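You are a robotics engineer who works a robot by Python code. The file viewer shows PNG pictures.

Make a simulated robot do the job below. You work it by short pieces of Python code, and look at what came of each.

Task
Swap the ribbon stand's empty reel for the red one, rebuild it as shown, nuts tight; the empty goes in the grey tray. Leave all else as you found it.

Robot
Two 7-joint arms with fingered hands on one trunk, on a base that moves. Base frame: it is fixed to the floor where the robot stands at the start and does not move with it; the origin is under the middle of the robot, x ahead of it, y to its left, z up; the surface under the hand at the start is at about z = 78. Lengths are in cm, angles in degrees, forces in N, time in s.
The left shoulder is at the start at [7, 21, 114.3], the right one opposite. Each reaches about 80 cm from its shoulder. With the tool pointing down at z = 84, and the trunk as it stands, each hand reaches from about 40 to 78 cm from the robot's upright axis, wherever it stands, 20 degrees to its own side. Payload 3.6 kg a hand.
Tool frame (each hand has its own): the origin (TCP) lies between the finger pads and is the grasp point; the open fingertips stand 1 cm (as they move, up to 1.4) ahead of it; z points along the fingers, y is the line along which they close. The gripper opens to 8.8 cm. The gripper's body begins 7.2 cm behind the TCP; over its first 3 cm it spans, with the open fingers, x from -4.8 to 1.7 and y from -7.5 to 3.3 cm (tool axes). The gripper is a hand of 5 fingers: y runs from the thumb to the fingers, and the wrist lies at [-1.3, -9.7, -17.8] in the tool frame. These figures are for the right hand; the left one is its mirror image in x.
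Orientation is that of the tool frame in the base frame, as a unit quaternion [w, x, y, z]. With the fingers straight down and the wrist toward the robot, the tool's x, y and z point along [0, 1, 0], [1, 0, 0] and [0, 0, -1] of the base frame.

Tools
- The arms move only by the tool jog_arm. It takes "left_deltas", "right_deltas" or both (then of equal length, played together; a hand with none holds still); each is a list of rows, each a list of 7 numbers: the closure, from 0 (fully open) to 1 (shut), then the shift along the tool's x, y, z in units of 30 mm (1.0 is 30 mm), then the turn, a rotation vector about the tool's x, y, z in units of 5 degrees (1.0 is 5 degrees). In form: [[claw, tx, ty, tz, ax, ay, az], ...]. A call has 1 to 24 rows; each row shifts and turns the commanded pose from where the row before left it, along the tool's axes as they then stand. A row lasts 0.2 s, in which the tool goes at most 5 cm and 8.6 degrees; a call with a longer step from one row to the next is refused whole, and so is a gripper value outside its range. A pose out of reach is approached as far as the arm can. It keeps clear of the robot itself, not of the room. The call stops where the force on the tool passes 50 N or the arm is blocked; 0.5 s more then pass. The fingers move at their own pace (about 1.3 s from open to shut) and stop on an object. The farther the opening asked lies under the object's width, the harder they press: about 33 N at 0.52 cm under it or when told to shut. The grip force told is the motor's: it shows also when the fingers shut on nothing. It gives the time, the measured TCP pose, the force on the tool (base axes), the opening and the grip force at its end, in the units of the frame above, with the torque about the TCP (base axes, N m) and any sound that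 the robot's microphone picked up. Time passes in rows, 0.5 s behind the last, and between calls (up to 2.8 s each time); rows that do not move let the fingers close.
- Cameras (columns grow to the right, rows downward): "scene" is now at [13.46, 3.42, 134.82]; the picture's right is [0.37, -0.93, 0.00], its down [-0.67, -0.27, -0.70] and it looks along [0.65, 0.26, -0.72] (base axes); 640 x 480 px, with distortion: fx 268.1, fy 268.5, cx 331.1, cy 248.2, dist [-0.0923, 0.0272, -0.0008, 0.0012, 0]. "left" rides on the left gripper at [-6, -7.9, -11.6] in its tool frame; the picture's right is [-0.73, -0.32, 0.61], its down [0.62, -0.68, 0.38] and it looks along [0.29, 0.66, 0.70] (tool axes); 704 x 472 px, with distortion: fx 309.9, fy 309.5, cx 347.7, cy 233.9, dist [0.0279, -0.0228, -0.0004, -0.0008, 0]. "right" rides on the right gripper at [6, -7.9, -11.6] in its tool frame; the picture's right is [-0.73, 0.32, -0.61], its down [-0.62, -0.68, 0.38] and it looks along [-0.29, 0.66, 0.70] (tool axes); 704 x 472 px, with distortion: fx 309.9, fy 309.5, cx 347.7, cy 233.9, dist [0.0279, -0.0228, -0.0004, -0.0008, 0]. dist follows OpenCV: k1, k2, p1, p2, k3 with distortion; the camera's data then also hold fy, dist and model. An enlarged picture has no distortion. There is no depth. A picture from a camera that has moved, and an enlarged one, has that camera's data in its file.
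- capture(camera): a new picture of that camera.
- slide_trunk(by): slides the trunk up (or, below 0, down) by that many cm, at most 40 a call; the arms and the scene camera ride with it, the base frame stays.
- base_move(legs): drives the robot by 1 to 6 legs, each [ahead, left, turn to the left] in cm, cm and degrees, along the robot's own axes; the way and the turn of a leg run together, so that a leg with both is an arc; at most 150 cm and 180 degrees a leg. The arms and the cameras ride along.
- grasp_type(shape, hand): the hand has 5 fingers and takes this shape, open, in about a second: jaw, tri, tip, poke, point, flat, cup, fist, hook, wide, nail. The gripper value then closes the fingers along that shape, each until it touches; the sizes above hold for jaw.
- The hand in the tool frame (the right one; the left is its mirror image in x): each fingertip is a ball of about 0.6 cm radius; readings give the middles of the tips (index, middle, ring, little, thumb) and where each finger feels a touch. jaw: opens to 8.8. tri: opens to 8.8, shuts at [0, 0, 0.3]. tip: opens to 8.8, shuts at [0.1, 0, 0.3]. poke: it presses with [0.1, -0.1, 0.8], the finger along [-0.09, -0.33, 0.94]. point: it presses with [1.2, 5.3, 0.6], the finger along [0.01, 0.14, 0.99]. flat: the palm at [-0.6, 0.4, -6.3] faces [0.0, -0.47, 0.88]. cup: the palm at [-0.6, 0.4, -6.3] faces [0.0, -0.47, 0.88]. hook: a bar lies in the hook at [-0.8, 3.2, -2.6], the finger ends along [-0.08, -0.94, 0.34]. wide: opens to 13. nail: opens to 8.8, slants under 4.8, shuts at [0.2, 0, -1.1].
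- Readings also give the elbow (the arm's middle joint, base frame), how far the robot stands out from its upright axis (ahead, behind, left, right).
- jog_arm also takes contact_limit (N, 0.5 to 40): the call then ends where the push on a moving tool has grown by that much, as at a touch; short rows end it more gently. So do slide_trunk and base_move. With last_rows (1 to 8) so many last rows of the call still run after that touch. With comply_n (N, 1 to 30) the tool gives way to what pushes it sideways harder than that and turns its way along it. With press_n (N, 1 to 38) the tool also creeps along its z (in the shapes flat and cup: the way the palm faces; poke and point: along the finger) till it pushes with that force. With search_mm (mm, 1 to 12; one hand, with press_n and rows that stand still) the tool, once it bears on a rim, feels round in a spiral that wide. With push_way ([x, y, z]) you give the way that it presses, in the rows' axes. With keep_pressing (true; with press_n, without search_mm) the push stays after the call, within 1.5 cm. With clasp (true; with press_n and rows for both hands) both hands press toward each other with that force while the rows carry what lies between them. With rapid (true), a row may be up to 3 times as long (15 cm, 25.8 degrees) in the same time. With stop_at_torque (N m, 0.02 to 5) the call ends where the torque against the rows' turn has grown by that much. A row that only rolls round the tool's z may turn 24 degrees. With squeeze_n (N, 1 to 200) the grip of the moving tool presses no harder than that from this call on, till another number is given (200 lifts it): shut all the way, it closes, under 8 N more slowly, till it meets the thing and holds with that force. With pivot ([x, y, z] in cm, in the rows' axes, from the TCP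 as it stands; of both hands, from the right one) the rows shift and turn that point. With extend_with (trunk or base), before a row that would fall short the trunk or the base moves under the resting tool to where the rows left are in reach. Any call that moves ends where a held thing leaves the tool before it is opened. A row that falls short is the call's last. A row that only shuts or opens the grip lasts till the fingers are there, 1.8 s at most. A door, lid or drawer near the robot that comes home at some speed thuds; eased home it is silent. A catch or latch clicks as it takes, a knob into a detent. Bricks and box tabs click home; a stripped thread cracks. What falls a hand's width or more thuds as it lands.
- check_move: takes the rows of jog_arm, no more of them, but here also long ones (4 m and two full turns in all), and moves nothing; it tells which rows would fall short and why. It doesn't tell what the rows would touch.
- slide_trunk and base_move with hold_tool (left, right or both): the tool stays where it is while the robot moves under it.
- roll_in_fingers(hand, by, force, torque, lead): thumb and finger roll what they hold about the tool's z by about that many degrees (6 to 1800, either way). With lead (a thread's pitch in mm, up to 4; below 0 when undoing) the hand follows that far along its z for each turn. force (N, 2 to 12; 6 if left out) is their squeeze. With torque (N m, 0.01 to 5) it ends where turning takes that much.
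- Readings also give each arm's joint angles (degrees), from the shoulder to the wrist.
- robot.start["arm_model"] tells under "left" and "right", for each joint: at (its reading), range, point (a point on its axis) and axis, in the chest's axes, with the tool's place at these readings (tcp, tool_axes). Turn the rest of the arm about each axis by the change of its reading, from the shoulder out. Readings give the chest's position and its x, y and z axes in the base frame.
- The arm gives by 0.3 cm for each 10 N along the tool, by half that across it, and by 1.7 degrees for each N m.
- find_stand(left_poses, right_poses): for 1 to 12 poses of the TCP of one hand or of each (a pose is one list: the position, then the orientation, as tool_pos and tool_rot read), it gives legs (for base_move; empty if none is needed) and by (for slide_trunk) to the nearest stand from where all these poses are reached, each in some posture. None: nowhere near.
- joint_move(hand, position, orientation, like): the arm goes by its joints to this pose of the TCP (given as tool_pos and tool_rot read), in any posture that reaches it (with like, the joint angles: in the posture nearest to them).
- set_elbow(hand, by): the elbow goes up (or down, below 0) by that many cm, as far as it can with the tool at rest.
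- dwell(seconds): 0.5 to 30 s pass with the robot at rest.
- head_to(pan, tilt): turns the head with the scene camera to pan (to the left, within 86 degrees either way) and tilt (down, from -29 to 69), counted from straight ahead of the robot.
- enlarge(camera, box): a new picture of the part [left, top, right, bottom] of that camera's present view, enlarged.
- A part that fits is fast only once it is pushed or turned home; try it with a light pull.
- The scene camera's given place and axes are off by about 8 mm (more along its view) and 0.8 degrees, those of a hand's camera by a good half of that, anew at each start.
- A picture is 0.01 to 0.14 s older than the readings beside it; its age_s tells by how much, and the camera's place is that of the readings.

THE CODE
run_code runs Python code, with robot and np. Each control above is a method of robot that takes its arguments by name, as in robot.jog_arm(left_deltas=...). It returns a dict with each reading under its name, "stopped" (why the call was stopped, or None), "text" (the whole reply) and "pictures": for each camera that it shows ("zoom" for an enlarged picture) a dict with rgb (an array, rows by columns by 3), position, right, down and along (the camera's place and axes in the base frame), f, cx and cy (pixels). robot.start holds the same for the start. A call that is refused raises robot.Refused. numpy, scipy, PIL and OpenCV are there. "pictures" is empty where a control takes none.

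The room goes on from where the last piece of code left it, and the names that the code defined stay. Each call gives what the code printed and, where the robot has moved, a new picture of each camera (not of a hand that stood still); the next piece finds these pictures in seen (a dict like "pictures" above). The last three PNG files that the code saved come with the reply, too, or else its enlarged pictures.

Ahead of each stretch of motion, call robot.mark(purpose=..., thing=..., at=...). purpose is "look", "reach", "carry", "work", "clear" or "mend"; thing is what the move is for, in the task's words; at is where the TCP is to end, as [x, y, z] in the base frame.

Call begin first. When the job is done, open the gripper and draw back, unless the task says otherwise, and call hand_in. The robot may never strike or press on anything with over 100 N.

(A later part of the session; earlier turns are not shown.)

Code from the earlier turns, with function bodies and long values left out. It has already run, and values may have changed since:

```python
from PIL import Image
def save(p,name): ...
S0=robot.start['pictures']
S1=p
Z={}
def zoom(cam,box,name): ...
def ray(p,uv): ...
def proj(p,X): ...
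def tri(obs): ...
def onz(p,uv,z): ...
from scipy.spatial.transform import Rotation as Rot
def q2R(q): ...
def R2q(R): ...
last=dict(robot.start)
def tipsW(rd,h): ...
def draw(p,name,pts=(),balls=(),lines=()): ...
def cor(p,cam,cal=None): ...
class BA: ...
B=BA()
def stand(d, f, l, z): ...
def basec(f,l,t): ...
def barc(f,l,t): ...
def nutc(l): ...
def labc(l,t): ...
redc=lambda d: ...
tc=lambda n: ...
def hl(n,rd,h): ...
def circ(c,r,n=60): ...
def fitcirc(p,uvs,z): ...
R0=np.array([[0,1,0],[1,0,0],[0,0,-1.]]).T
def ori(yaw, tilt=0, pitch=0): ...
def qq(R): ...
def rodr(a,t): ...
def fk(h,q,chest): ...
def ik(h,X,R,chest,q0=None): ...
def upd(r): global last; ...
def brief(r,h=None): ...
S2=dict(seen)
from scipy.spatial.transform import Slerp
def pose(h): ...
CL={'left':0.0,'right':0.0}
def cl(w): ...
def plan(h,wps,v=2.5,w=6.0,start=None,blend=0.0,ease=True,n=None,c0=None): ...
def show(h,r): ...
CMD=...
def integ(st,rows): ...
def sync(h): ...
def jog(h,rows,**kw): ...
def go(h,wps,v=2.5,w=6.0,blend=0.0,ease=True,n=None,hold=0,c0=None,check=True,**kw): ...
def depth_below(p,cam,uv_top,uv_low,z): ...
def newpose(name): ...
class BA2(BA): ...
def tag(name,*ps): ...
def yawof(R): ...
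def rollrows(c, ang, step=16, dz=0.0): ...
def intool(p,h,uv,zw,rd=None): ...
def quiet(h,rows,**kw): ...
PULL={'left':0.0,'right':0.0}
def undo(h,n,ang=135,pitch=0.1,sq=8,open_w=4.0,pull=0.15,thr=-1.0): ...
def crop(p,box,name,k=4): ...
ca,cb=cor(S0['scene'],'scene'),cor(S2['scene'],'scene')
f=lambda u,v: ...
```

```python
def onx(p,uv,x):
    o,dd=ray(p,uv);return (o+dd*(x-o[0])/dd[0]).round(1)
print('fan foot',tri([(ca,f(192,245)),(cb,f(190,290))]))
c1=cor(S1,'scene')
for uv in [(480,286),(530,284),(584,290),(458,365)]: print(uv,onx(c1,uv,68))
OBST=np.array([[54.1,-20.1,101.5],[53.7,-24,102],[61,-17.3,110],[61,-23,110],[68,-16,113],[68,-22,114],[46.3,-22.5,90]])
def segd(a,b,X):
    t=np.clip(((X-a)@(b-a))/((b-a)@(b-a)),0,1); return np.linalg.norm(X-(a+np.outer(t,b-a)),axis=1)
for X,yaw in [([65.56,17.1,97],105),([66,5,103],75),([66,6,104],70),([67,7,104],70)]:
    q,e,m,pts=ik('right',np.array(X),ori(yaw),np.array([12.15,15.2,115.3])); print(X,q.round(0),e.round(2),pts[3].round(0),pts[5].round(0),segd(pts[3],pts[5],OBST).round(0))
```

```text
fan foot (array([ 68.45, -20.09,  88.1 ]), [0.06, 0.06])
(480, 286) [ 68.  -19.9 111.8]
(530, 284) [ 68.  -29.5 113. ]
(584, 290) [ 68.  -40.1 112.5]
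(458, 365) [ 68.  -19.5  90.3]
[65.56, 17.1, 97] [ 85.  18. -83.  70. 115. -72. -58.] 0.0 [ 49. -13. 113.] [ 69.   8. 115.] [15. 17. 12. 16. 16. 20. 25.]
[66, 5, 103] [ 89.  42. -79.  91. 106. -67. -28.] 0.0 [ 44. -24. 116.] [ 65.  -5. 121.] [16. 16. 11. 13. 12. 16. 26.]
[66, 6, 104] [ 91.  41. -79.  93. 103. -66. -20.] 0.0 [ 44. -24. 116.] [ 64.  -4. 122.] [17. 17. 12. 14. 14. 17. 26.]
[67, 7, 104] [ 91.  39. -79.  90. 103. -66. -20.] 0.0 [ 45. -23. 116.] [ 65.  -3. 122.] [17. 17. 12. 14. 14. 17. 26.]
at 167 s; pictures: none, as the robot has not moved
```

```python
WAITR=np.array([66.5,6.0,104.0])
robot.mark(purpose='carry',thing='right nut',at=list(WAITR))
r=go('right',[([65.7,15.5,101.5],ori(100),1),(WAITR,ori(74),1)],v=2,blend=1.0)
ch=np.array(last['chest position']); qa=np.array(last['left_joint angles'])
qb,e,m,pts=ik('left',np.array([64.9,27.05,102.]),ori(-35),ch); print(qb.round(0),e)
for s in np.linspace(0,1,11):
    X,R,pts,_=fk('left',qa+(qb-qa)*s,ch); print(s.round(1),X.round(0),pts[3].round(0),pts[5].round(0),R[:,2].round(2))
rows,_=plan('left',[([64.9,27.05,102.],ori(-35),0)],start=CMD['left'])
print(robot.check_move(left_deltas=rows)['text'])
```

```text
t 169.2 right pos [ 66.15   5.99 104.06] yaw/x/y [73.7  0.2  0. ] F [0.0, -0.2, -1.1] T [0.04, -0.02, 0.01] w 2.13 gf 8.1 q [104.2, 41.1, -97.6, 90.9, 117.7, -58.3, -29.2]
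    right_fingertips: [[0.01, 1.55, 0.35], [-0.7, -0.2, -4.95], [-2.1, -0.34, -5.49], [-3.08, -0.52, -5.89], [-0.04, -1.88, 0.19]]
    right_touch: [[0.03, 1.31, 0.4], -, -, -, [-0.01, -1.44, 0.2]]
    right joints allow a turn about the tool's z of: [150.0, -40.0]
    chest position: [12.15, 15.06, 114.78]
    meas-cmd [-0.35 -0.01  0.06] [ 0.   0.2 -0.3]
[ 93.  50. -85. 110.  77. -63.  29.] 1.720777469437398e-14
0.0 [ 46.  54. 106.] [ 11.  66. 111.] [ 36.  55. 123.] [ 0. -0. -1.]
0.1 [ 47.  53. 104.] [ 12.  65. 108.] [ 37.  57. 121.] [ 0.02 -0.14 -0.99]
0.2 [ 49.  51. 102.] [ 14.  65. 105.] [ 39.  57. 119.] [ 0.04 -0.26 -0.96]
0.3 [ 52.  48. 101.] [ 17.  64. 102.] [ 42.  57. 117.] [ 0.03 -0.37 -0.93]
0.4 [ 55.  44. 101.] [ 21.  63. 101.] [ 45.  55. 115.] [ 0.01 -0.44 -0.9 ]
0.5 [ 57.  40. 101.] [ 26.  62. 100.] [ 49.  51. 115.] [-0.02 -0.48 -0.88]
0.6 [ 59.  35. 101.] [ 30.  61. 101.] [ 52.  47. 115.] [-0.06 -0.46 -0.88]
0.7 [ 61.  31. 102.] [ 34.  60. 104.] [ 54.  43. 116.] [-0.08 -0.41 -0.91]
0.8 [ 62.  27. 102.] [ 37.  59. 107.] [ 56.  39. 117.] [-0.09 -0.31 -0.95]
0.9 [ 63.  26. 102.] [ 40.  58. 111.] [ 57.  36. 119.] [-0.06 -0.17 -0.98]
1.0 [ 65.  27. 102.] [ 41.  57. 116.] [ 58.  34. 120.] [ 0. -0. -1.]
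every row is in reach
left fingertips at the last pose, as now bent (base frame): [[68.5, 23.7, 101.9], [69.4, 24.8, 101.8], [70.2, 25.9, 102.1], [70.8, 27.1, 103.7], [60.7, 29.8, 102.0]]
at 169 s; pictures: scene, right
```

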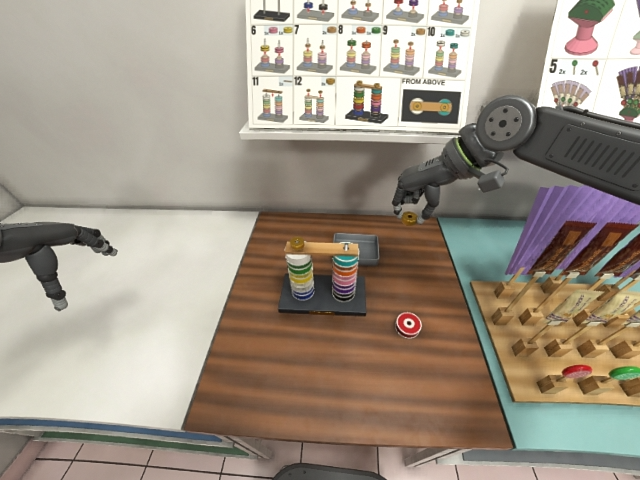

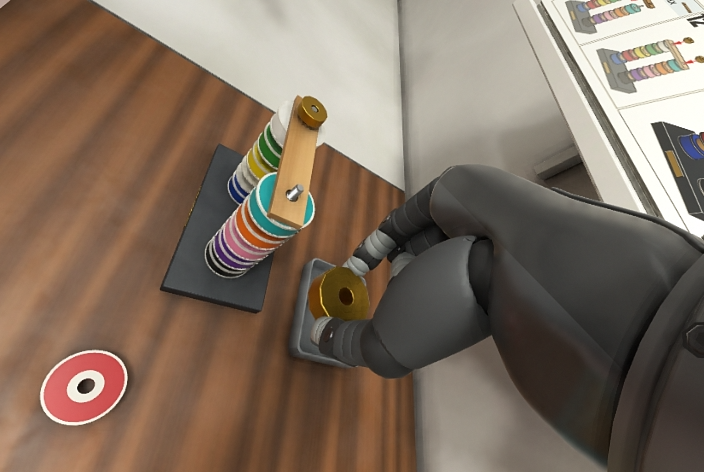

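```python
robot.mark(purpose='reach',thing='left nut',at=[64.9,27.05,96.7])
show('left',robot.grasp_type(shape='tip',hand='left'))
qb,e,m,pts=ik('left',np.array([64.9,27.05,102.5]),ori(-70),ch); print(qb.round(0),e)
print(min(fk('left',qa+(qb-qa)*s,ch)[0][2] for s in np.linspace(0,1,21)))
r=show('left',robot.joint_move(hand='left',position=[64.9,27.05,102.5],orientation=qq(ori(-70)),like=[float(x) for x in qb]))
CMD['left']=(np.array([64.9,27.05,102.5]),ori(-70))
```

```text
t 170.1 left pos [ 45.86  54.24 105.59] yaw/x/y [-0.  0.  0.] F [-0.6, -0.2, -0.8] T [0.01, -0.03, -0.02] w 8.8 gf 0.1 q [-64.7, 68.8, 91.2, 137.6, 85.7, -80.3, 26.8]
    left_fingertips: [[-0.12, 4.94, 0.22], [0.68, -0.15, -3.76], [2.06, -0.65, -4.4], [3.11, -0.72, -4.67], [-0.01, -5.02, 0.1]]
    right_touch: [[0.02, 1.28, 0.4], -, -, -, [-0.03, -1.51, 0.24]]
    chest position: [12.15, 15.06, 114.78]
[ 88.  47. -78.  96. 104. -66. -22.] 1.7167532684526787e-14
100.01919501852947
t 175.1 left pos [ 64.95  27.07 102.52] yaw/x/y [-70.   -0.   -0.2] F [0.1, -0.2, 0.1] T [0.01, -0.03, 0.0] w 8.8 gf 0.1 q [87.5, 46.8, -75.3, 97.2, 102.4, -67.9, -20.8]
    left_fingertips: [[-0.02, 4.91, 0.18], [0.85, -0.37, -3.97], [2.06, -0.7, -4.78], [3.1, -0.77, -5.1], [-0.01, -5.02, 0.1]]
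    right_touch: [[0.03, 1.37, 0.42], -, -, -, [-0.08, -1.49, 0.14]]
    chest position: [12.31, 14.96, 114.18]
at 175 s; pictures: scene, left
```

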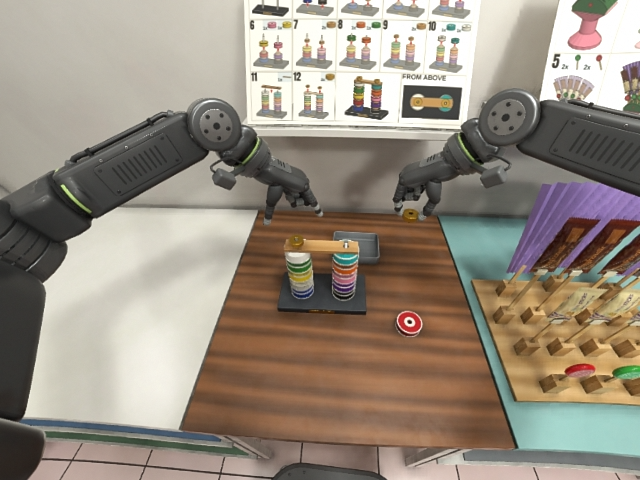

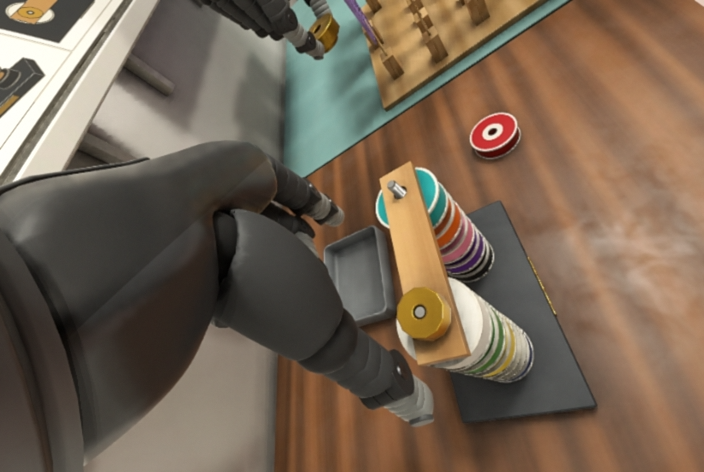

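```python
S4=dict(seen)
l7=zoom('left',[380,270,500,380],'l7')
l8=zoom('left',[365,100,535,230],'l8')
r11=zoom('right',[240,70,390,240],'r11')
```

```text
at 175 s; pictures: l7.png, l8.png, r11.png
```

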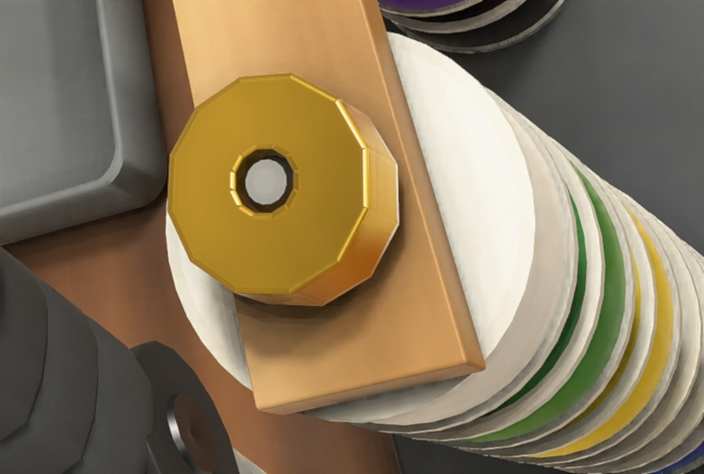

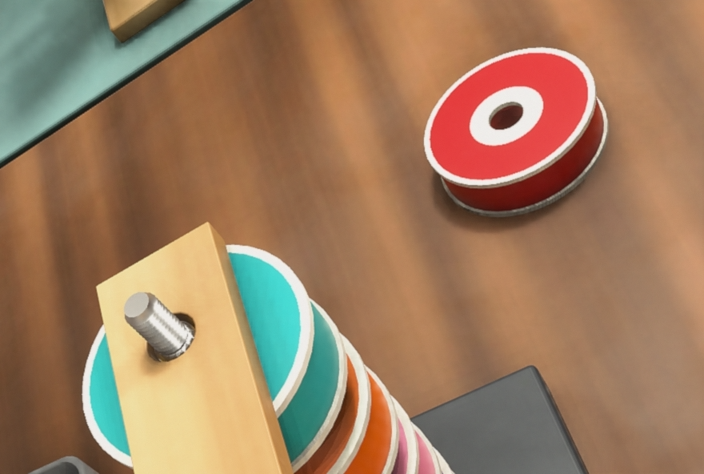

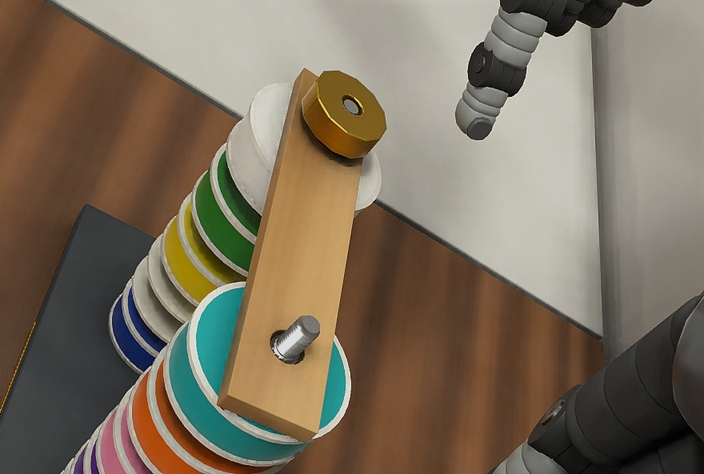

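```python
tag('pL2',l7,l8,S4['left']); tag('pR4',r11)
B.par('stud',[0.13],0.1)
studc=lambda l:(lambda d:nutc(l)(d)-[0,0,d['stud'][0]])
for p,c,uv,fn,n,sg in [
 (l7,'left',(263.5,182),nutc(1),'nutL',.03),(l7,'left',(266,182),studc(1),'studL',.03),(l7,'left',(467,362),barc(-1,1,1),'barFLt',.06),(l7,'left',(256,407),barc(1,1,1),'barBLt',.06),
 (l8,'left',(137,305),studc(-1),'studR',.03),(l8,'left',(208,222),barc(-1,-1,1),'barFRt',.06),(l8,'left',(96,287),barc(1,-1,1),'barBRt',.06),(l8,'left',(506,116),redc,'red',.04),(l8,'left',(530,365),basec(-1,-1,1),'bFRt',.15),
 (S4['left'],'left',(595,407),basec(-1,1,1),'bFLt',.2),(S4['left'],'left',(464,422),basec(1,1,1),'bBLt',.2),
 (r11,'right',(351,104),nutc(1),'nutL',.04),(r11,'right',(310,325),studc(-1),'studR',.04),(r11,'right',(226,393),barc(-1,-1,1),'barFRt',.06),(r11,'right',(318,432),barc(1,-1,1),'barBRt',.06),(r11,'right',(305,68),barc(-1,1,1),'barFLt',.06),(r11,'right',(87,204),basec(-1,1,1),'bFLt',.12)]:
    B.ob(p,c,uv,fn,sg,n)
d=B.solve(verbose=False)
for k in ['left','right','scene','st','zt','nutz','stud','bar','red','base']: print(k,d[k].round(2),B.sd[k].round(2))
print(nutc(1)(d),nutc(-1)(d)); print(intool(l7,'left',(263.5,182),nutc(1)(d)[2]))
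```

```text
res barFRt scene [363. 120.] [-0.02  0.14]
cost 31.492344233748565 356
left [-0.15 -0.28 -0.23 -0.45  0.61  0.86] [0.16 0.12 0.12 0.06 0.07 0.1 ]
right [ 0.    0.11 -0.28 -0.09 -0.09  0.33] [0.15 0.14 0.13 0.07 0.06 0.09]
scene [ 0.69 -0.04 -0.08 -0.01 -0.1   1.07] [0.17 0.14 0.09 0.14 0.16 0.12]
st [65.25 22.1   3.57] [0.07 0.04 0.12]
zt [77.98] [0.16]
nutz [18.85] [0.09]
stud [0.12] [0.04]
bar [14.97  2.97  0.72 17.32] [0.04 0.03 0.04 0.09]
red [58.49  1.64  1.91] [0.08 0.07 0.1 ]
base [20.92 10.82  1.67] [0.07 0.06 0.08]
[64.94090081 27.10035167 96.82910252] [65.56420771 17.09676565 96.82910252]
(array([65.01, 27.21, 96.83]), array([ 0.11, -0.13,  5.69]))
at 175 s; pictures: none, as the robot has not moved
```

```python
NL=np.array([64.95,27.11]); NR=np.array([65.56,17.10]); ZT=78.0
r=go('left',[([*NL,99.0],ori(-92),cl(4.8)),([*NL,96.65],ori(-100),cl(4.0))],v=[1.6,0.9])
p=zoom('left',[285,230,425,340],'a'); q=cor(p,'left')
draw(q,'a.png',balls=[(X,0.6) for X in tipsW(last,'left')[[0,4]]],lines=[circ([*NL,96.83],1.5)],pts=[[*NL,96.83]])
```

```text
t 177.2 left pos [64.93 27.13 96.66] yaw/x/y [-99.6  -0.2  -0.1] F [0.4, 0.9, 0.5] T [-0.01, 0.0, 0.0] w 3.93 gf 0.2 q [88.8, 40.8, -87.3, 83.1, 121.1, -72.5, -62.0]
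    left_fingertips: [[-0.11, 2.59, 0.36], [0.59, -0.23, -3.89], [2.13, -0.61, -4.54], [3.01, -0.66, -5.19], [0.05, -2.62, 0.26]]
    right_touch: [[0.03, 1.3, 0.35], -, -, -, [-0.12, -1.49, 0.16]]
    left joints allow a turn about the tool's z of: [20.0, -190.0]
    chest position: [12.33, 14.95, 114.15]
    meas-cmd [-0.02  0.02  0.01] [-0.1  0.2  0.4]
at 177 s; pictures: scene, left, a.png
```

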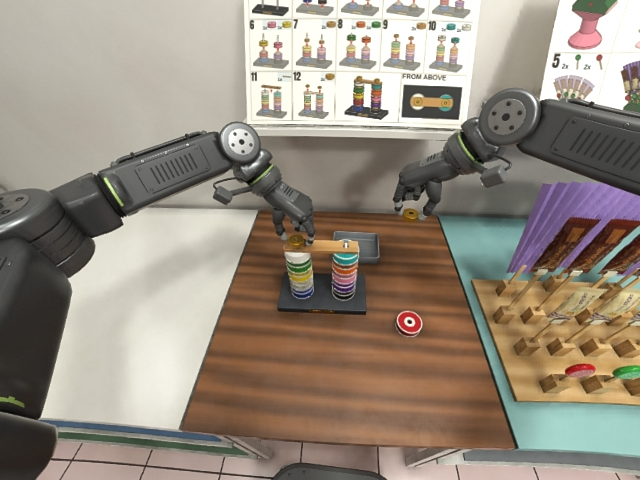

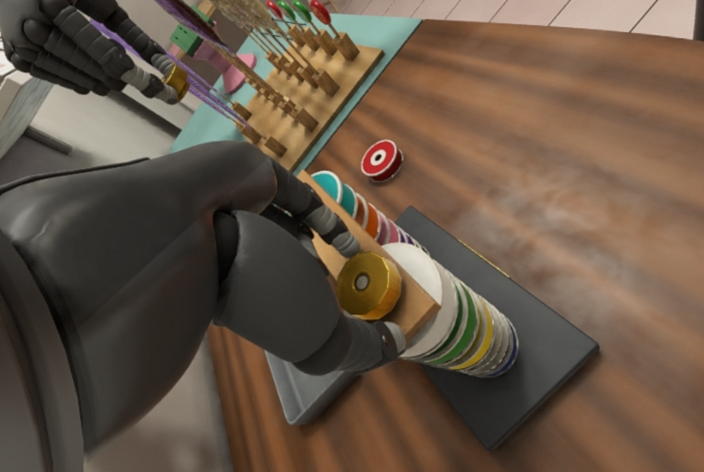

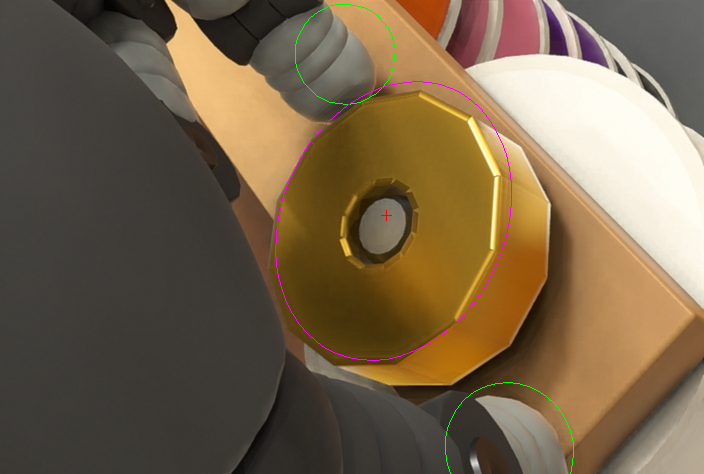

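```python
l9=Z['a']; RD9=dict(last)
robot.mark(purpose='work',thing='left nut',at=[*NL,97.2])
r=quiet('left',[[1,0,0,0,0,0,0]]+[[1,0,0,0,0,0,-0.4]]*2,squeeze_n=30)
tot=4
for a in [5,6,10,15]:
    r=quiet('left',[[1,0,0,0,0,0,-a/10]]*2); tot+=a
p=zoom('left',[285,230,425,340],'a')
```

```text
t 179.3 pos [64.9  27.18 96.64] e [-0.05  0.07 -0.01] yaw -96.1 F [-0.7, 3.1, -0.2] T [-0.02, 0.02, -0.05] w 2.05  []
t 180.2 pos [65.02 27.16 96.69] e [0.07 0.05 0.04] yaw -91.0 F [1.2, 3.2, 0.1] T [0.0, -0.03, -0.07] w 2.05  []
t 181.1 pos [65.   27.18 96.69] e [0.05 0.07 0.04] yaw -85.3 F [2.5, 3.0, -1.0] T [-0.02, -0.02, -0.04] w 2.04  []
t 182.1 pos [65.   27.14 96.61] e [ 0.05  0.03 -0.04] yaw -75.3 F [2.1, 2.3, 0.0] T [-0.03, 0.02, -0.06] w 2.05  []
t 183.1 pos [65.08 27.24 96.59] e [ 0.13  0.13 -0.06] yaw -60.2 F [-0.1, 1.9, 0.3] T [0.01, -0.04, -0.02] w 2.05  []
at 183 s; pictures: scene, left, a.png
```

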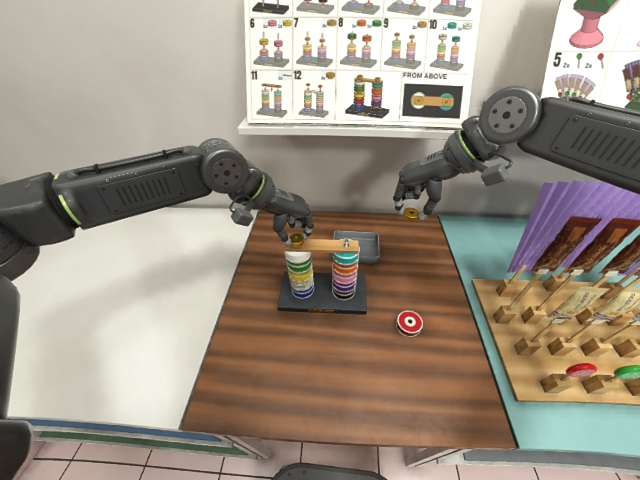

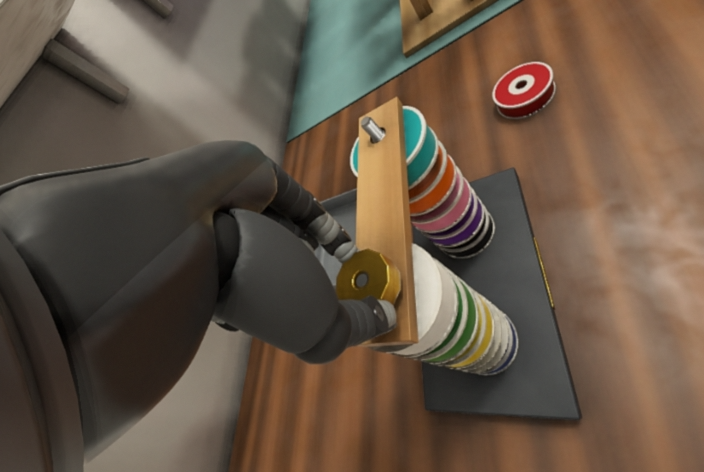

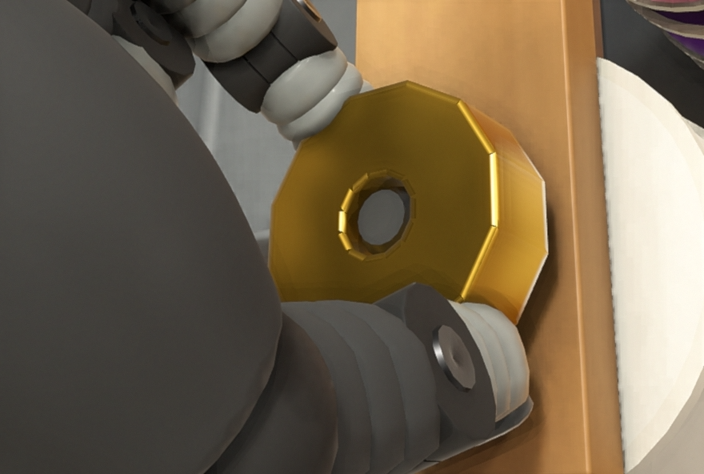

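```python
rows=rollrows(1,-95,dz=-0.04); print(robot.check_move(left_deltas=rows)['text'])
r=quiet('left',rows,squeeze_n=8)
def undo(h,n,ang=135,pitch=0.1,sq=8,open_w=4.0,pull=0.15,thr=-1.2):
    for i in range(n):
        co=cl(open_w)
        rows=[[co,0,0,0,0,0,0]]+rollrows(co,ang,step=21,dz=PULL[h])+[[1,0,0,0,0,0,0]]+rollrows(1,-ang,step=16,dz=-pitch*ang/360)
        rows[-1][3]-=pull/3; PULL[h]=pull
        if pull: rows+=[[1,0,0,0,0,0,0]]*(24-len(rows))
        r=quiet(h,rows,squeeze_n=sq)
        if r.get('stopped') or np.linalg.norm(pose(h)[0]-CMD[h][0])>0.5 or np.linalg.norm(last[h+'_wrist_force'])>7: print('halt'); return 'halt'
        if pull and r[h+'_mean force'][2]>thr: print('free?'); return 'free'
undo('left',11,ang=140,pull=0)
p=zoom('left',[305,240,425,330],'a')
```

```text
every row is in reach
left fingertips at the last pose, as now bent (base frame): [[66.3, 28.1, 96.4], [64.4, 27.6, 101.6], [63.4, 28.6, 102.2], [62.8, 29.4, 102.6], [63.7, 26.1, 96.5]]
t 185.3 pos [64.85 27.18 96.73] e [-0.1   0.07  0.04] yaw 35.0 F [-2.5, 2.1, -0.1] T [0.02, 0.0, 0.01] w 2.17  []
t 192.1 pos [65.   27.07 96.73] e [ 0.05 -0.04  0.  ] yaw 35.0 F [0.0, 0.4, 2.3] T [-0.02, -0.01, -0.04] w 2.15  []
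t 199.2 pos [64.87 27.05 96.62] e [-0.08 -0.06 -0.15] yaw 35.0 F [-2.1, 0.0, 0.3] T [-0.02, -0.01, -0.06] w 2.65  []
t 206.2 pos [64.91 27.04 96.67] e [-0.04 -0.07 -0.14] yaw 34.9 F [-3.5, 3.2, 0.2] T [0.03, 0.03, -0.05] w 2.34  []
t 213.3 pos [64.95 27.18 96.85] e [0.   0.07 0.  ] yaw 34.8 F [-1.7, 3.1, 2.1] T [0.0, 0.0, -0.03] w 2.21  []
t 220.1 pos [64.97 27.15 96.84] e [ 0.02  0.04 -0.04] yaw 35.0 F [1.5, 2.7, 0.3] T [0.04, 0.03, -0.04] w 1.98  []
t 226.7 pos [65.06 27.13 96.89] e [ 0.11  0.02 -0.03] yaw 35.0 F [-1.2, 0.7, 0.2] T [-0.02, -0.03, 0.0] w 2.14  []
t 233.6 pos [64.95 27.24 96.87] e [ 0.    0.13 -0.09] yaw 35.0 F [-1.5, 0.9, 0.2] T [0.01, 0.02, -0.04] w 2.31  []
t 240.4 pos [64.94 27.08 96.99] e [-0.01 -0.03 -0.01] yaw 35.0 F [2.1, 1.3, -0.5] T [0.0, -0.03, -0.05] w 1.92  []
t 247.0 pos [64.98 27.12 96.97] e [ 0.03  0.01 -0.07] yaw 35.0 F [-1.5, 0.9, 0.0] T [-0.02, 0.0, -0.02] w 2.3  []
t 253.8 pos [64.95 27.2  97.14] e [0.   0.09 0.06] yaw 35.0 F [1.0, 2.5, -0.7] T [-0.02, -0.01, 0.0] w 2.21  []
t 260.6 pos [64.84 27.06 97.08] e [-0.11 -0.05 -0.04] yaw 35.1 F [-1.9, 0.6, 0.3] T [0.04, -0.04, 0.0] w 2.35  []
at 261 s; pictures: scene, right, left, a.png
```

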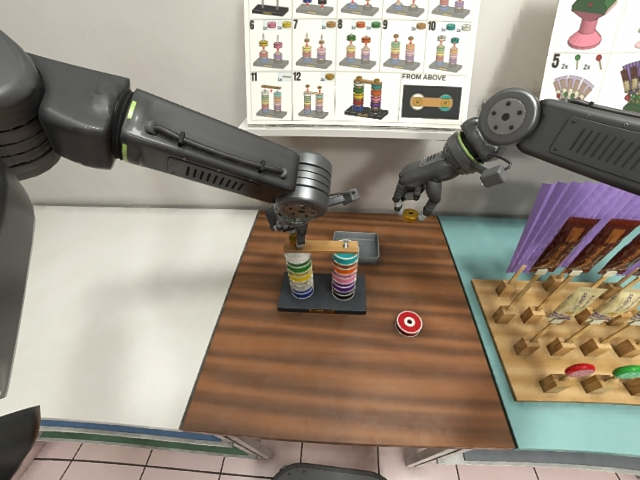

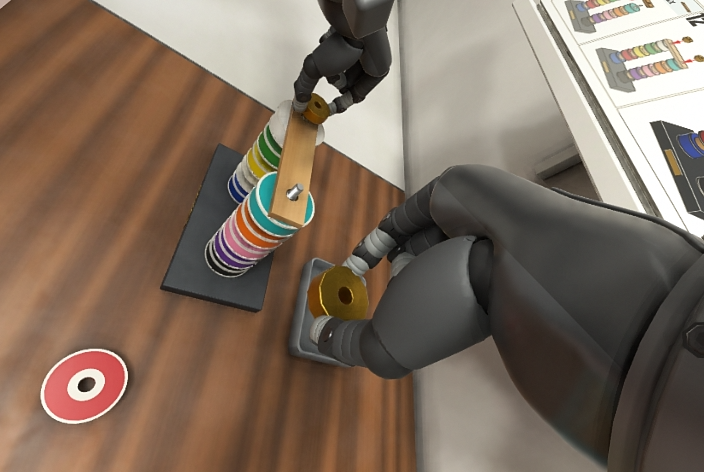

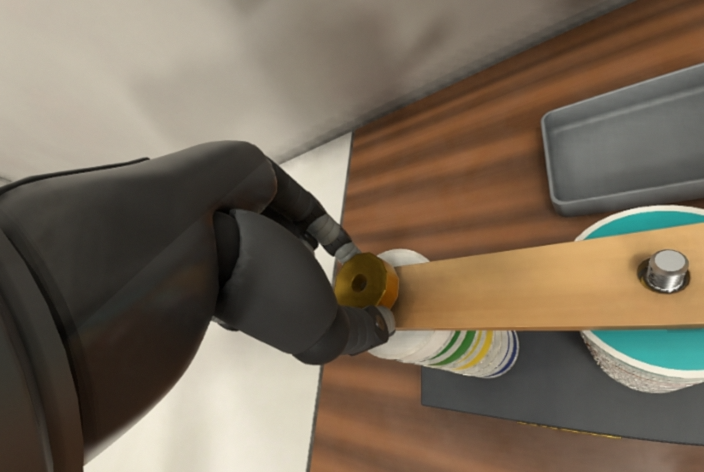

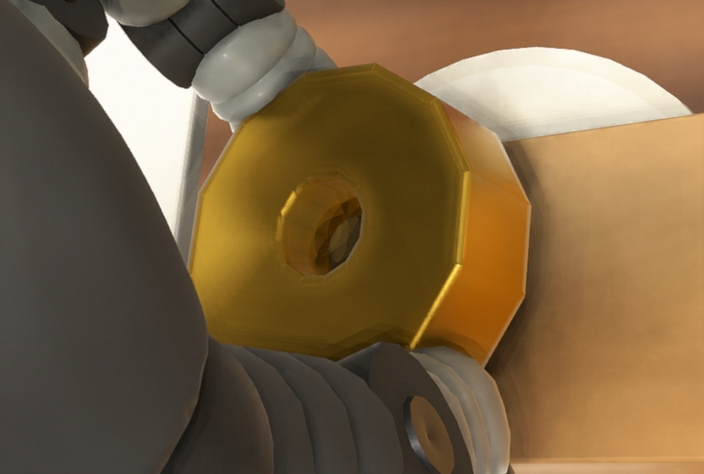

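```python
print(undo('left',1,ang=140,pull=0.2))
p=zoom('left',[305,240,425,330],'a')
p=zoom('right',[295,255,395,335],'b')
```

```text
t 267.6 pos [65.06 27.03 97.44] e [ 0.11 -0.08  0.08] yaw 35.0 F [-0.3, 0.97, -0.96] T [0.0, -0.01, -0.01] w 2.52  []
free?
free
at 268 s; pictures: scene, left, a.png, b.png
```

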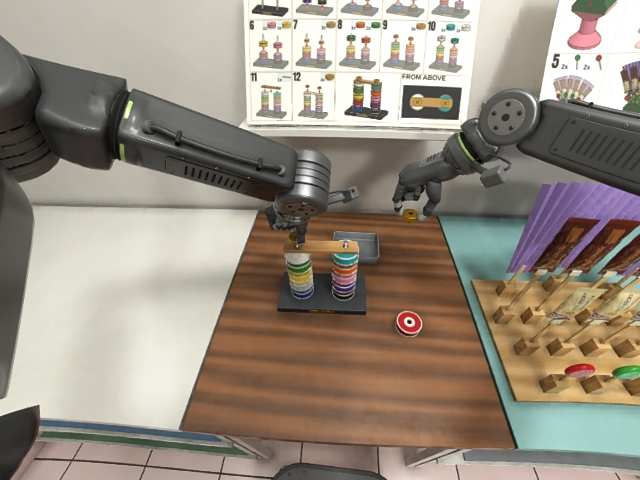

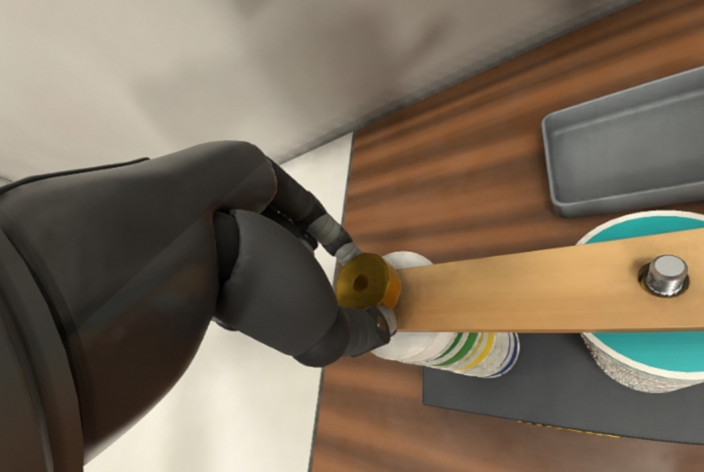

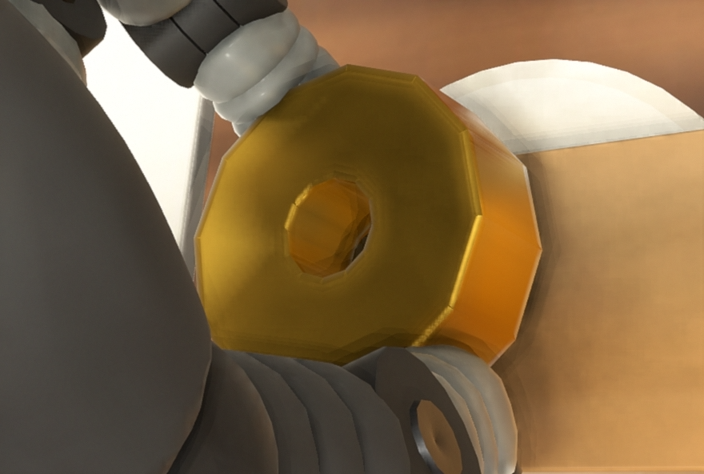

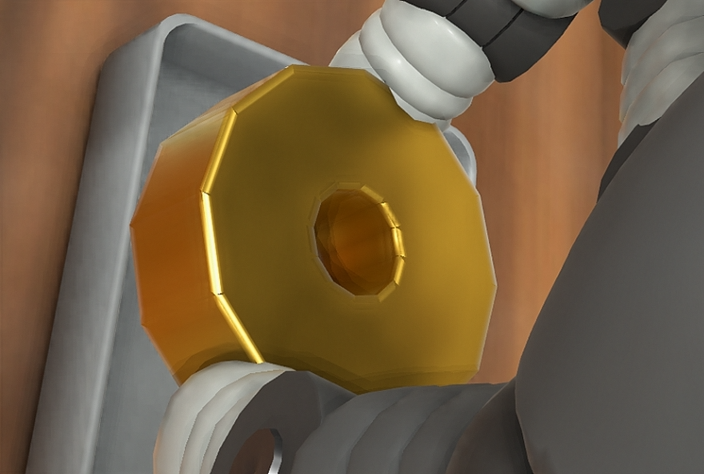

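```python
OFFL=(CMD['left'][0].copy(),CMD['left'][1].copy())
for dz in (0,5):
  ch=np.array(last['chest position'])+[0,0,dz]; print(dz)
  for n,X,R in [('nut',[73,41,79.4],ori(-25)),('bar',[53,28,79],ori(-10)),('bar',[53,28,79],ori(-30)),('bar',[54,29,79],ori(3.6)),('barhi',[54,29,95],ori(3.6)),('white',[71,41,79.4],ori(-15,24)),('green',[62,41,79.4],ori(-15,24)),('yellow',[53,42,79.4],ori(-15,24)),('yellowhi',[53,42,97],ori(-15,24)),('S',[52,14,79.4],ori(-30,24)),('Ssp',[52,14,81],ori(-35)),('nut',[47,21,79.4],ori(-40)),('redsp',[58.5,1.6,81],ori(-35))]:
    q,e,m,pts=ik('left',np.array(X),R,ch); print('  ',n,X,q.round(0),'err %.1f margin %.0f'%(e,m),'elb',pts[3].round(0),'wr',pts[5].round(0))
```

```text
0
   nut [73, 41, 79.4] [ 54.  48. -65.  79.  66. -45.   3.] err 0.0 margin 36 elb [ 38.  57. 102.] wr [65. 46. 97.]
   bar [53, 28, 79] [ 50.  53. -85. 130.  19. -72.  75.] err 0.0 margin 9 elb [ 35.  59. 101.] wr [44. 31. 97.]
   bar [53, 28, 79] [ 42.  57. -73. 128.  29. -58.  47.] err 0.0 margin 16 elb [ 32.  60. 100.] wr [45. 34. 97.]
   bar [54, 29, 79] [ 64.  50. -99. 128.  20. -79.  95.] err 0.0 margin 2 elb [ 39.  57. 104.] wr [44. 30. 97.]
   barhi [54, 29, 95] [ 112.   49. -117.  140.   54.  -77.  101.] err 0.0 margin 4 elb [ 40.  57. 121.] wr [ 44.  30. 113.]
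   white [71, 41, 79.4] [ 43.  49. -50.  74.  87. -47.  -1.] err 0.0 margin 34 elb [ 35.  57. 100.] wr [64. 52. 95.]
   green [62, 41, 79.4] [ 36.  66. -57.  98.  85. -35.  12.] err 0.0 margin 46 elb [ 29.  63. 103.] wr [55. 52. 95.]
   yellow [53, 42, 79.4] [ 34.  82. -68. 115.  80. -21.  21.] err 0.0 margin 29 elb [ 24.  66. 109.] wr [46. 53. 95.]
   yellowhi [53, 42, 97] [ 54.  94. -59. 128.  98. -43.  23.] err 0.0 margin 16 elb [ 20.  67. 115.] wr [ 46.  53. 113.]
   S [52, 14, 79.4] [ 40.  39. -71. 118.  39. -52.  53.] err 0.0 margin 26 elb [36. 53. 95.] wr [48. 26. 95.]
   Ssp [52, 14, 81] [ 63.  32. -94. 123.  28. -69.  65.] err 0.0 margin 12 elb [ 44.  50. 102.] wr [45. 21. 99.]
   nut [47, 21, 79.4] [ 45.  49. -83. 135.  23. -65.  50.] err 0.0 margin 9 elb [35. 57. 99.] wr [40. 28. 97.]
   redsp [58.5, 1.6, 81] [ 67.   8. -93.  94.  35. -65.  61.] err 0.0 margin 16 elb [ 47.  37. 102.] wr [51.  8. 99.]
5
   nut [73, 41, 79.4] [ 50.  44. -65.  72.  66. -40.  -1.] err 0.0 margin 41 elb [ 38.  55. 105.] wr [65. 46. 97.]
   bar [53, 28, 79] [ 34.  49. -74. 123.  11. -69.  68.] err 0.0 margin 12 elb [ 32.  57. 101.] wr [44. 31. 97.]
   bar [53, 28, 79] [ 32.  53. -70. 121.  23. -54.  44.] err 0.0 margin 23 elb [ 31.  59. 102.] wr [45. 34. 97.]
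   bar [54, 29, 79] [ 42.  48. -83. 122.  11. -77.  85.] err 0.0 margin 4 elb [ 35.  57. 103.] wr [44. 30. 97.]
   barhi [54, 29, 95] [ 100.   49. -116.  138.   43.  -78.  103.] err 0.0 margin 3 elb [ 41.  57. 122.] wr [ 44.  30. 113.]
   white [71, 41, 79.4] [ 39.  43. -46.  66.  87. -45.  -9.] err 0.0 margin 36 elb [ 36.  55. 102.] wr [64. 52. 95.]
   green [62, 41, 79.4] [ 31.  61. -56.  91.  85. -32.   5.] err 0.0 margin 49 elb [ 29.  61. 105.] wr [55. 52. 95.]
   yellow [53, 42, 79.4] [ 30.  77. -69. 108.  79. -17.  16.] err 0.0 margin 36 elb [ 25.  65. 111.] wr [46. 53. 95.]
   yellowhi [53, 42, 97] [ 48.  92. -62. 126.  92. -35.  23.] err 0.0 margin 18 elb [ 21.  67. 119.] wr [ 46.  53. 113.]
   S [52, 14, 79.4] [ 33.  36. -69. 111.  36. -47.  47.] err 0.0 margin 33 elb [34. 52. 98.] wr [48. 26. 95.]
   Ssp [52, 14, 81] [ 48.  31. -86. 117.  20. -67.  56.] err 0.0 margin 14 elb [ 40.  49. 101.] wr [45. 21. 99.]
   nut [47, 21, 79.4] [ 32.  46. -77. 128.  17. -60.  44.] err 0.0 margin 16 elb [ 32.  56. 100.] wr [40. 28. 97.]
   redsp [58.5, 1.6, 81] [ 56.   7. -87.  88.  27. -63.  54.] err 0.0 margin 18 elb [ 45.  36. 102.] wr [51.  8. 99.]
at 268 s; pictures: none, as the robot has not moved
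```

```python
NUTP=np.array([78,41.0])
robot.mark(purpose='carry',thing='left nut',at=[*NUTP,79.35])
r=go('left',[(CMD['left'][0]+[0,0,1.9],None,1)],v=0.5,ease=False,contact_limit=4)
if not r.get('stopped'):
    r=go('left',[([69,35,100],ori(0),1),([77,40.5,90],ori(-25),1),([*NUTP,80.3],ori(-25),1)],v=2.2,w=7,blend=1.5)
    p=zoom('left',[305,240,425,330],'a')
```

```text
t 269.0 left pos [64.88 27.02 99.25] yaw/x/y [35.  -0.   0.3] F [0.2, 0.2, -0.4] T [0.0, 0.01, 0.02] w 2.52 gf 8.0 q [127.4, 22.1, -129.7, 109.0, 81.2, -73.0, 117.3]
    left_fingertips: [[-0.11, 1.65, 0.29], [0.69, -0.2, -4.88], [2.04, -0.35, -5.51], [3.07, -0.45, -5.93], [-0.01, -1.85, 0.22]]
    left_touch: [[0.06, 1.35, 0.4], -, -, -, [0.0, -1.42, 0.28]]
    right_touch: [[-0.03, 1.3, 0.33], -, -, -, [-0.02, -1.49, 0.21]]
    left joints allow a turn about the tool's z of: [160.0, -50.0]
    chest position: [12.23, 14.95, 114.08]
    meas-cmd [-0.07 -0.09 -0.01] [-0.2  0.2 -0. ]
t 273.3 left pos [78.3  41.08 80.34] yaw/x/y [-24.9  -0.1   0.1] F [-0.7, -0.6, -0.9] T [-0.01, 0.0, 0.02] w 2.35 gf 8.1 q [84.7, 39.2, -114.4, 62.6, 103.4, -26.4, -5.7]
    left_fingertips: [[-0.11, 1.65, 0.29], [0.69, -0.2, -4.88], [2.04, -0.35, -5.51], [3.07, -0.45, -5.93], [-0.15, -1.91, 0.3]]
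    left_touch: [[-0.06, 1.33, 0.26], -, -, -, [-0.15, -1.5, 0.28]]
    right_touch: [[0.0, 1.27, 0.33], -, -, -, [-0.04, -1.56, 0.25]]
    left joints allow a turn about the tool's z of: [0.0, 0.0]
    chest position: [12.4, 14.98, 114.42]
    meas-cmd [0.3  0.08 0.04] [-0.1  0.1  0.1]
at 273 s; pictures: scene, left, a.png
```

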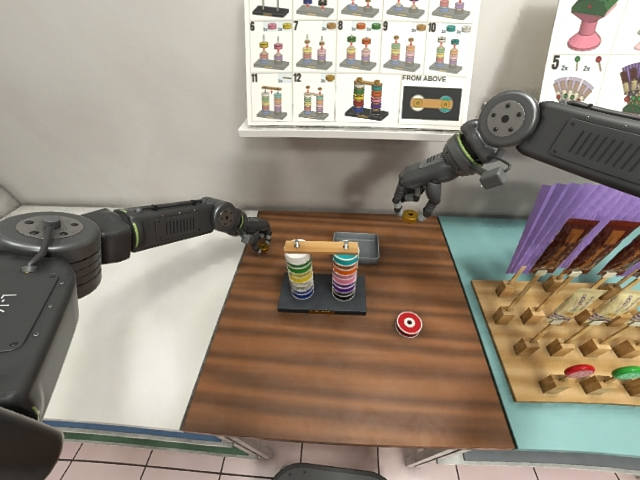

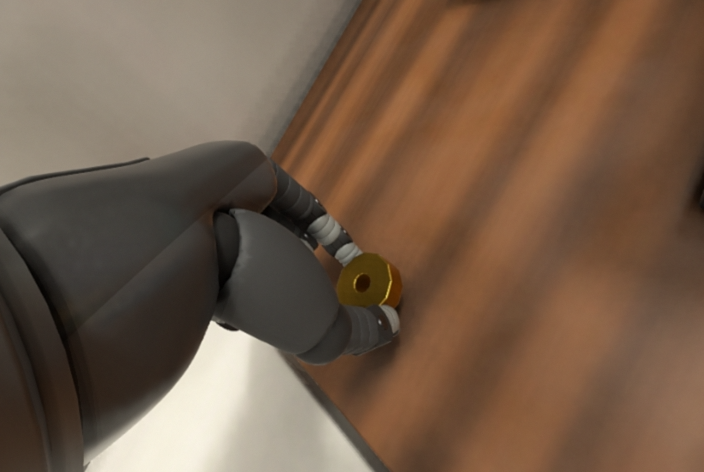

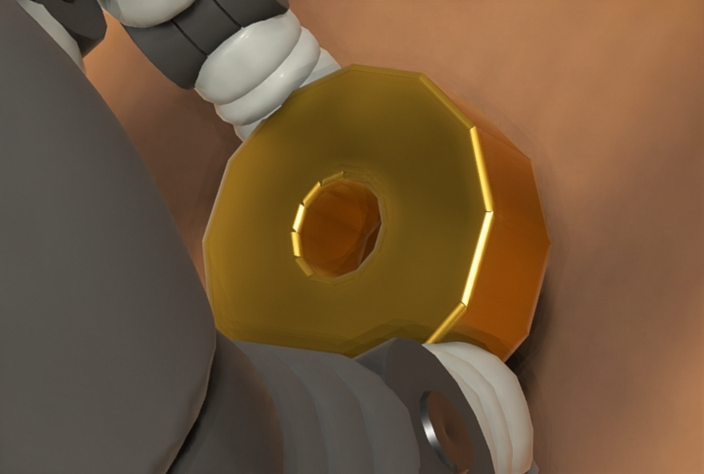

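```python
r=go('left',[([*NUTP,79.1],None,1)],v=0.25,ease=False,contact_limit=2.5)
```

```text
t 275.1 left pos [78.15 40.98 79.29] yaw/x/y [-24.9  -0.1   0.1] F [-0.6, -0.5, 1.4] T [0.05, -0.03, 0.0] w 2.44 gf 8.3 q [83.0, 38.7, -113.6, 61.3, 103.6, -25.8, -6.6]
    left_fingertips: [[0.0, 1.55, 0.21], [0.69, -0.2, -4.88], [2.04, -0.35, -5.51], [3.07, -0.45, -5.93], [0.04, -1.9, 0.17]]
    left_touch: [[-0.05, 1.3, 0.31], -, -, -, [-0.06, -1.55, 0.25]]
    right_touch: [[-0.04, 1.32, 0.31], -, -, -, [0.03, -1.56, 0.24]]
    left joints allow a turn about the tool's z of: [0.0, 0.0]
    chest position: [12.37, 14.97, 114.42]
    stopped in row 5 (left hand): the force on the tool changed by as much as was asked; the commanded pose now lies on the row's line, as far along as the tool got
   STOPPED: stopped in row 5 (left hand): the force on the tool changed by as much as was asked; the commanded pose now lies on the row's line, as far along as the tool got
    meas-cmd [ 0.15 -0.02  0.19] [-0.1  0.1  0.1]
    (resynced)
at 275 s; pictures: scene, left
```

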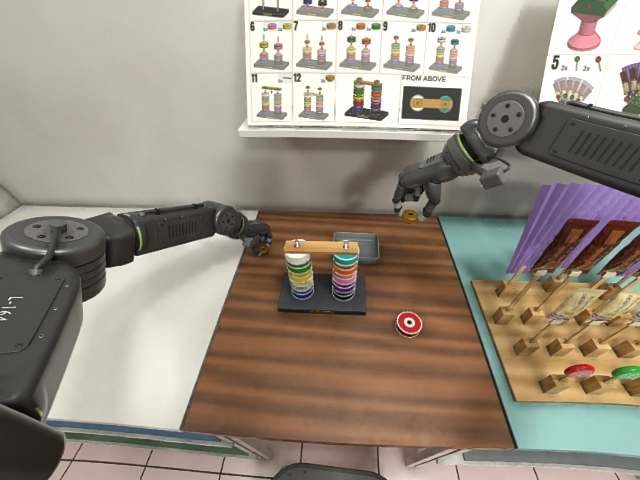

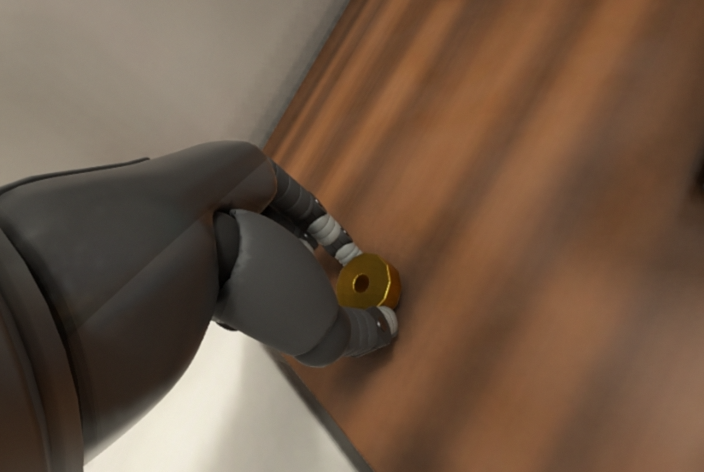

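```python
def show(h,r):
    upd(r); p,R=pose(h); 
    o=Rot.from_matrix(R@R0.T).as_euler('ZYX',degrees=True)
    print('t',last['t'],h,'pos',p,'yaw,pitch,tilt %.1f %.1f %.1f'%(o[0],o[1],-o[2]),'F',last[h+'_wrist_force'],'T',last[h+'_ft_torque'],'w',last[h+'_grip_width'],'gf',last[h+'_finger_force'],'q',last[h+'_joint angles'],'elb',last[h+'_elbow'],'chest z',last['chest position'][2])
    oth='left' if h=='right' else 'right'
    known=('t:',h+'_tool',h+'_wrist_force:',h+'_ft_torque:',h+'_grip_width',h+'_finger_force',h+'_shape',h+'_joint',h+'_elbow','trunk travel','robot x','stands out','chest','head pan',oth,'stopped in',h+' joints allow')
    for line in r['text'].split('\n'):
        if line and not line.startswith(known): print('   ',line)
    if r.get('stopped'): print('   STOPPED:',r['stopped'][:110])
    return r
def jog(h,rows,**kw):
    r=robot.jog_arm(**{h+'_deltas':rows},**kw); CL[h]=rows[-1][0]; show(h,r); p,R=pose(h)
    if r.get('stopped') and 'lies on the row' in r['stopped']:
        import re; k=int(re.search(r'row (\d+)',r['stopped']).group(1))
        a=integ(CMD[h],rows[:max(k-4,0)]); best=None
        for j in range(max(k-4,0),k):
            a=integ(CMD[h],rows[:j]); b=integ(CMD[h],rows[:j+1])
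            for s in np.linspace(0,1,21):
                X=a[0]+(b[0]-a[0])*s; e=np.linalg.norm(X-p)+0.2*np.degrees(Rot.from_matrix(R@(Slerp([0,1],Rot.from_matrix([a[1],b[1]]))(s).as_matrix()).T).magnitude())
                if best is None or e<best[0]: best=(e,X,Slerp([0,1],Rot.from_matrix([a[1],b[1]]))(s).as_matrix())
        CMD[h]=(best[1],best[2]); CL[h]=rows[k-1][0]
    else: CMD[h]=integ(CMD[h],rows)
    e=p-CMD[h][0]; er=np.degrees(Rot.from_matrix(R@CMD[h][1].T).as_rotvec())
    print('    cmd',CMD[h][0].round(2),'meas-cmd',e.round(2),er.round(1))
    if np.linalg.norm(e)>0.7: print('    (resynced)'); sync(h)
    return r
def grip(h,c,hold=0,**kw): return jog(h,[[c,0,0,0,0,0,0]]*(1+hold),**kw)
def then(h,pre,wps,**kw):
    # a grip-only row, then a path, in one call
    pk={k:kw.pop(k) for k in ['v','w','blend','ease','n'] if k in kw}
    rows,X=plan(h,wps,start=CMD[h],c0=pre,**pk); rows=[[pre,0,0,0,0,0,0]]+rows; assert len(rows)<=24,len(rows)
    t=robot.check_move(**{h+'_deltas':rows})['text']
    if not t.startswith('every row is in reach'): raise Exception(t)
    return jog(h,rows,**kw)
CMD['left']=(np.array([78,41,79.25]),ori(-25)); NUTPOSE=CMD['left']
BARC=(NL+NR)/2; BY=3.55
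robot.mark(purpose='clear',thing='left nut',at=[78,41,83])
r=then('left',cl(4.2),[([78,41,83],None,cl(4.6))],v=1.5,ease=False)
l10=zoom('left',[330,240,480,370],'a'); RD10=dict(last)
robot.mark(purpose='reach',thing='top bar',at=[*BARC,95.4])
r=go('left',[([76,39.5,96],ori(-18),cl(6)),([69,30,102],ori(-5),cl(7.5)),([*BARC,100],ori(BY),0)],v=3,blend=1.5)
r=show('left',robot.grasp_type(shape='tri',hand='left')); CL['left']=0
```

```text
t 277.6 left pos [78.09 40.95 83.02] yaw,pitch,tilt -24.9 0.0 -0.0 F [-1.0, 0.2, -0.5] T [-0.04, -0.02, 0.01] w 4.5 gf 0.0 q [88.0, 41.1, -114.0, 66.3, 100.7, -29.1, -2.3] elb [43.52, 54.21, 112.26] chest z 114.42
    left_fingertips: [[0.05, 2.89, 0.37], [0.72, -0.26, -3.97], [2.11, -0.57, -4.75], [3.01, -0.76, -5.23], [0.04, -2.87, 0.24]]
    cmd [78. 41. 83.] meas-cmd [ 0.09 -0.05  0.02] [0.  0.  0.1]
t 280.9 left pos [ 65.34  22.04 100.13] yaw,pitch,tilt 3.6 -0.2 -0.2 F [0.7, 0.0, -0.5] T [-0.01, -0.03, -0.03] w 7.54 gf 0.2 q [119.8, 28.1, -118.5, 110.8, 70.7, -65.4, 91.8] elb [43.89, 48.3, 127.43] chest z 114.3
    left_fingertips: [[-0.03, 4.94, 0.23], [0.72, -0.26, -3.97], [2.11, -0.57, -4.75], [3.01, -0.76, -5.23], [0.01, -5.05, 0.1]]
    cmd [ 65.26  22.1  100.  ] meas-cmd [ 0.09 -0.07  0.13] [ 0.2 -0.2  0.1]
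t 281.9 left pos [ 65.35  22.06 100.13] yaw,pitch,tilt 3.6 -0.2 -0.2 F [0.3, 0.2, 0.2] T [-0.01, 0.04, -0.04] w 7.69 gf 0.0 q [119.8, 28.2, -118.4, 110.8, 70.7, -65.4, 91.7] elb [44.07, 48.09, 127.12] chest z 114.3
    left_fingertips: [[-0.76, 4.93, 0.26], [0.81, 4.5, 0.3], [2.11, -0.57, -4.75], [3.01, -0.76, -5.23], [0.01, -5.05, 0.1]]
at 282 s; pictures: scene, left, a.png
```

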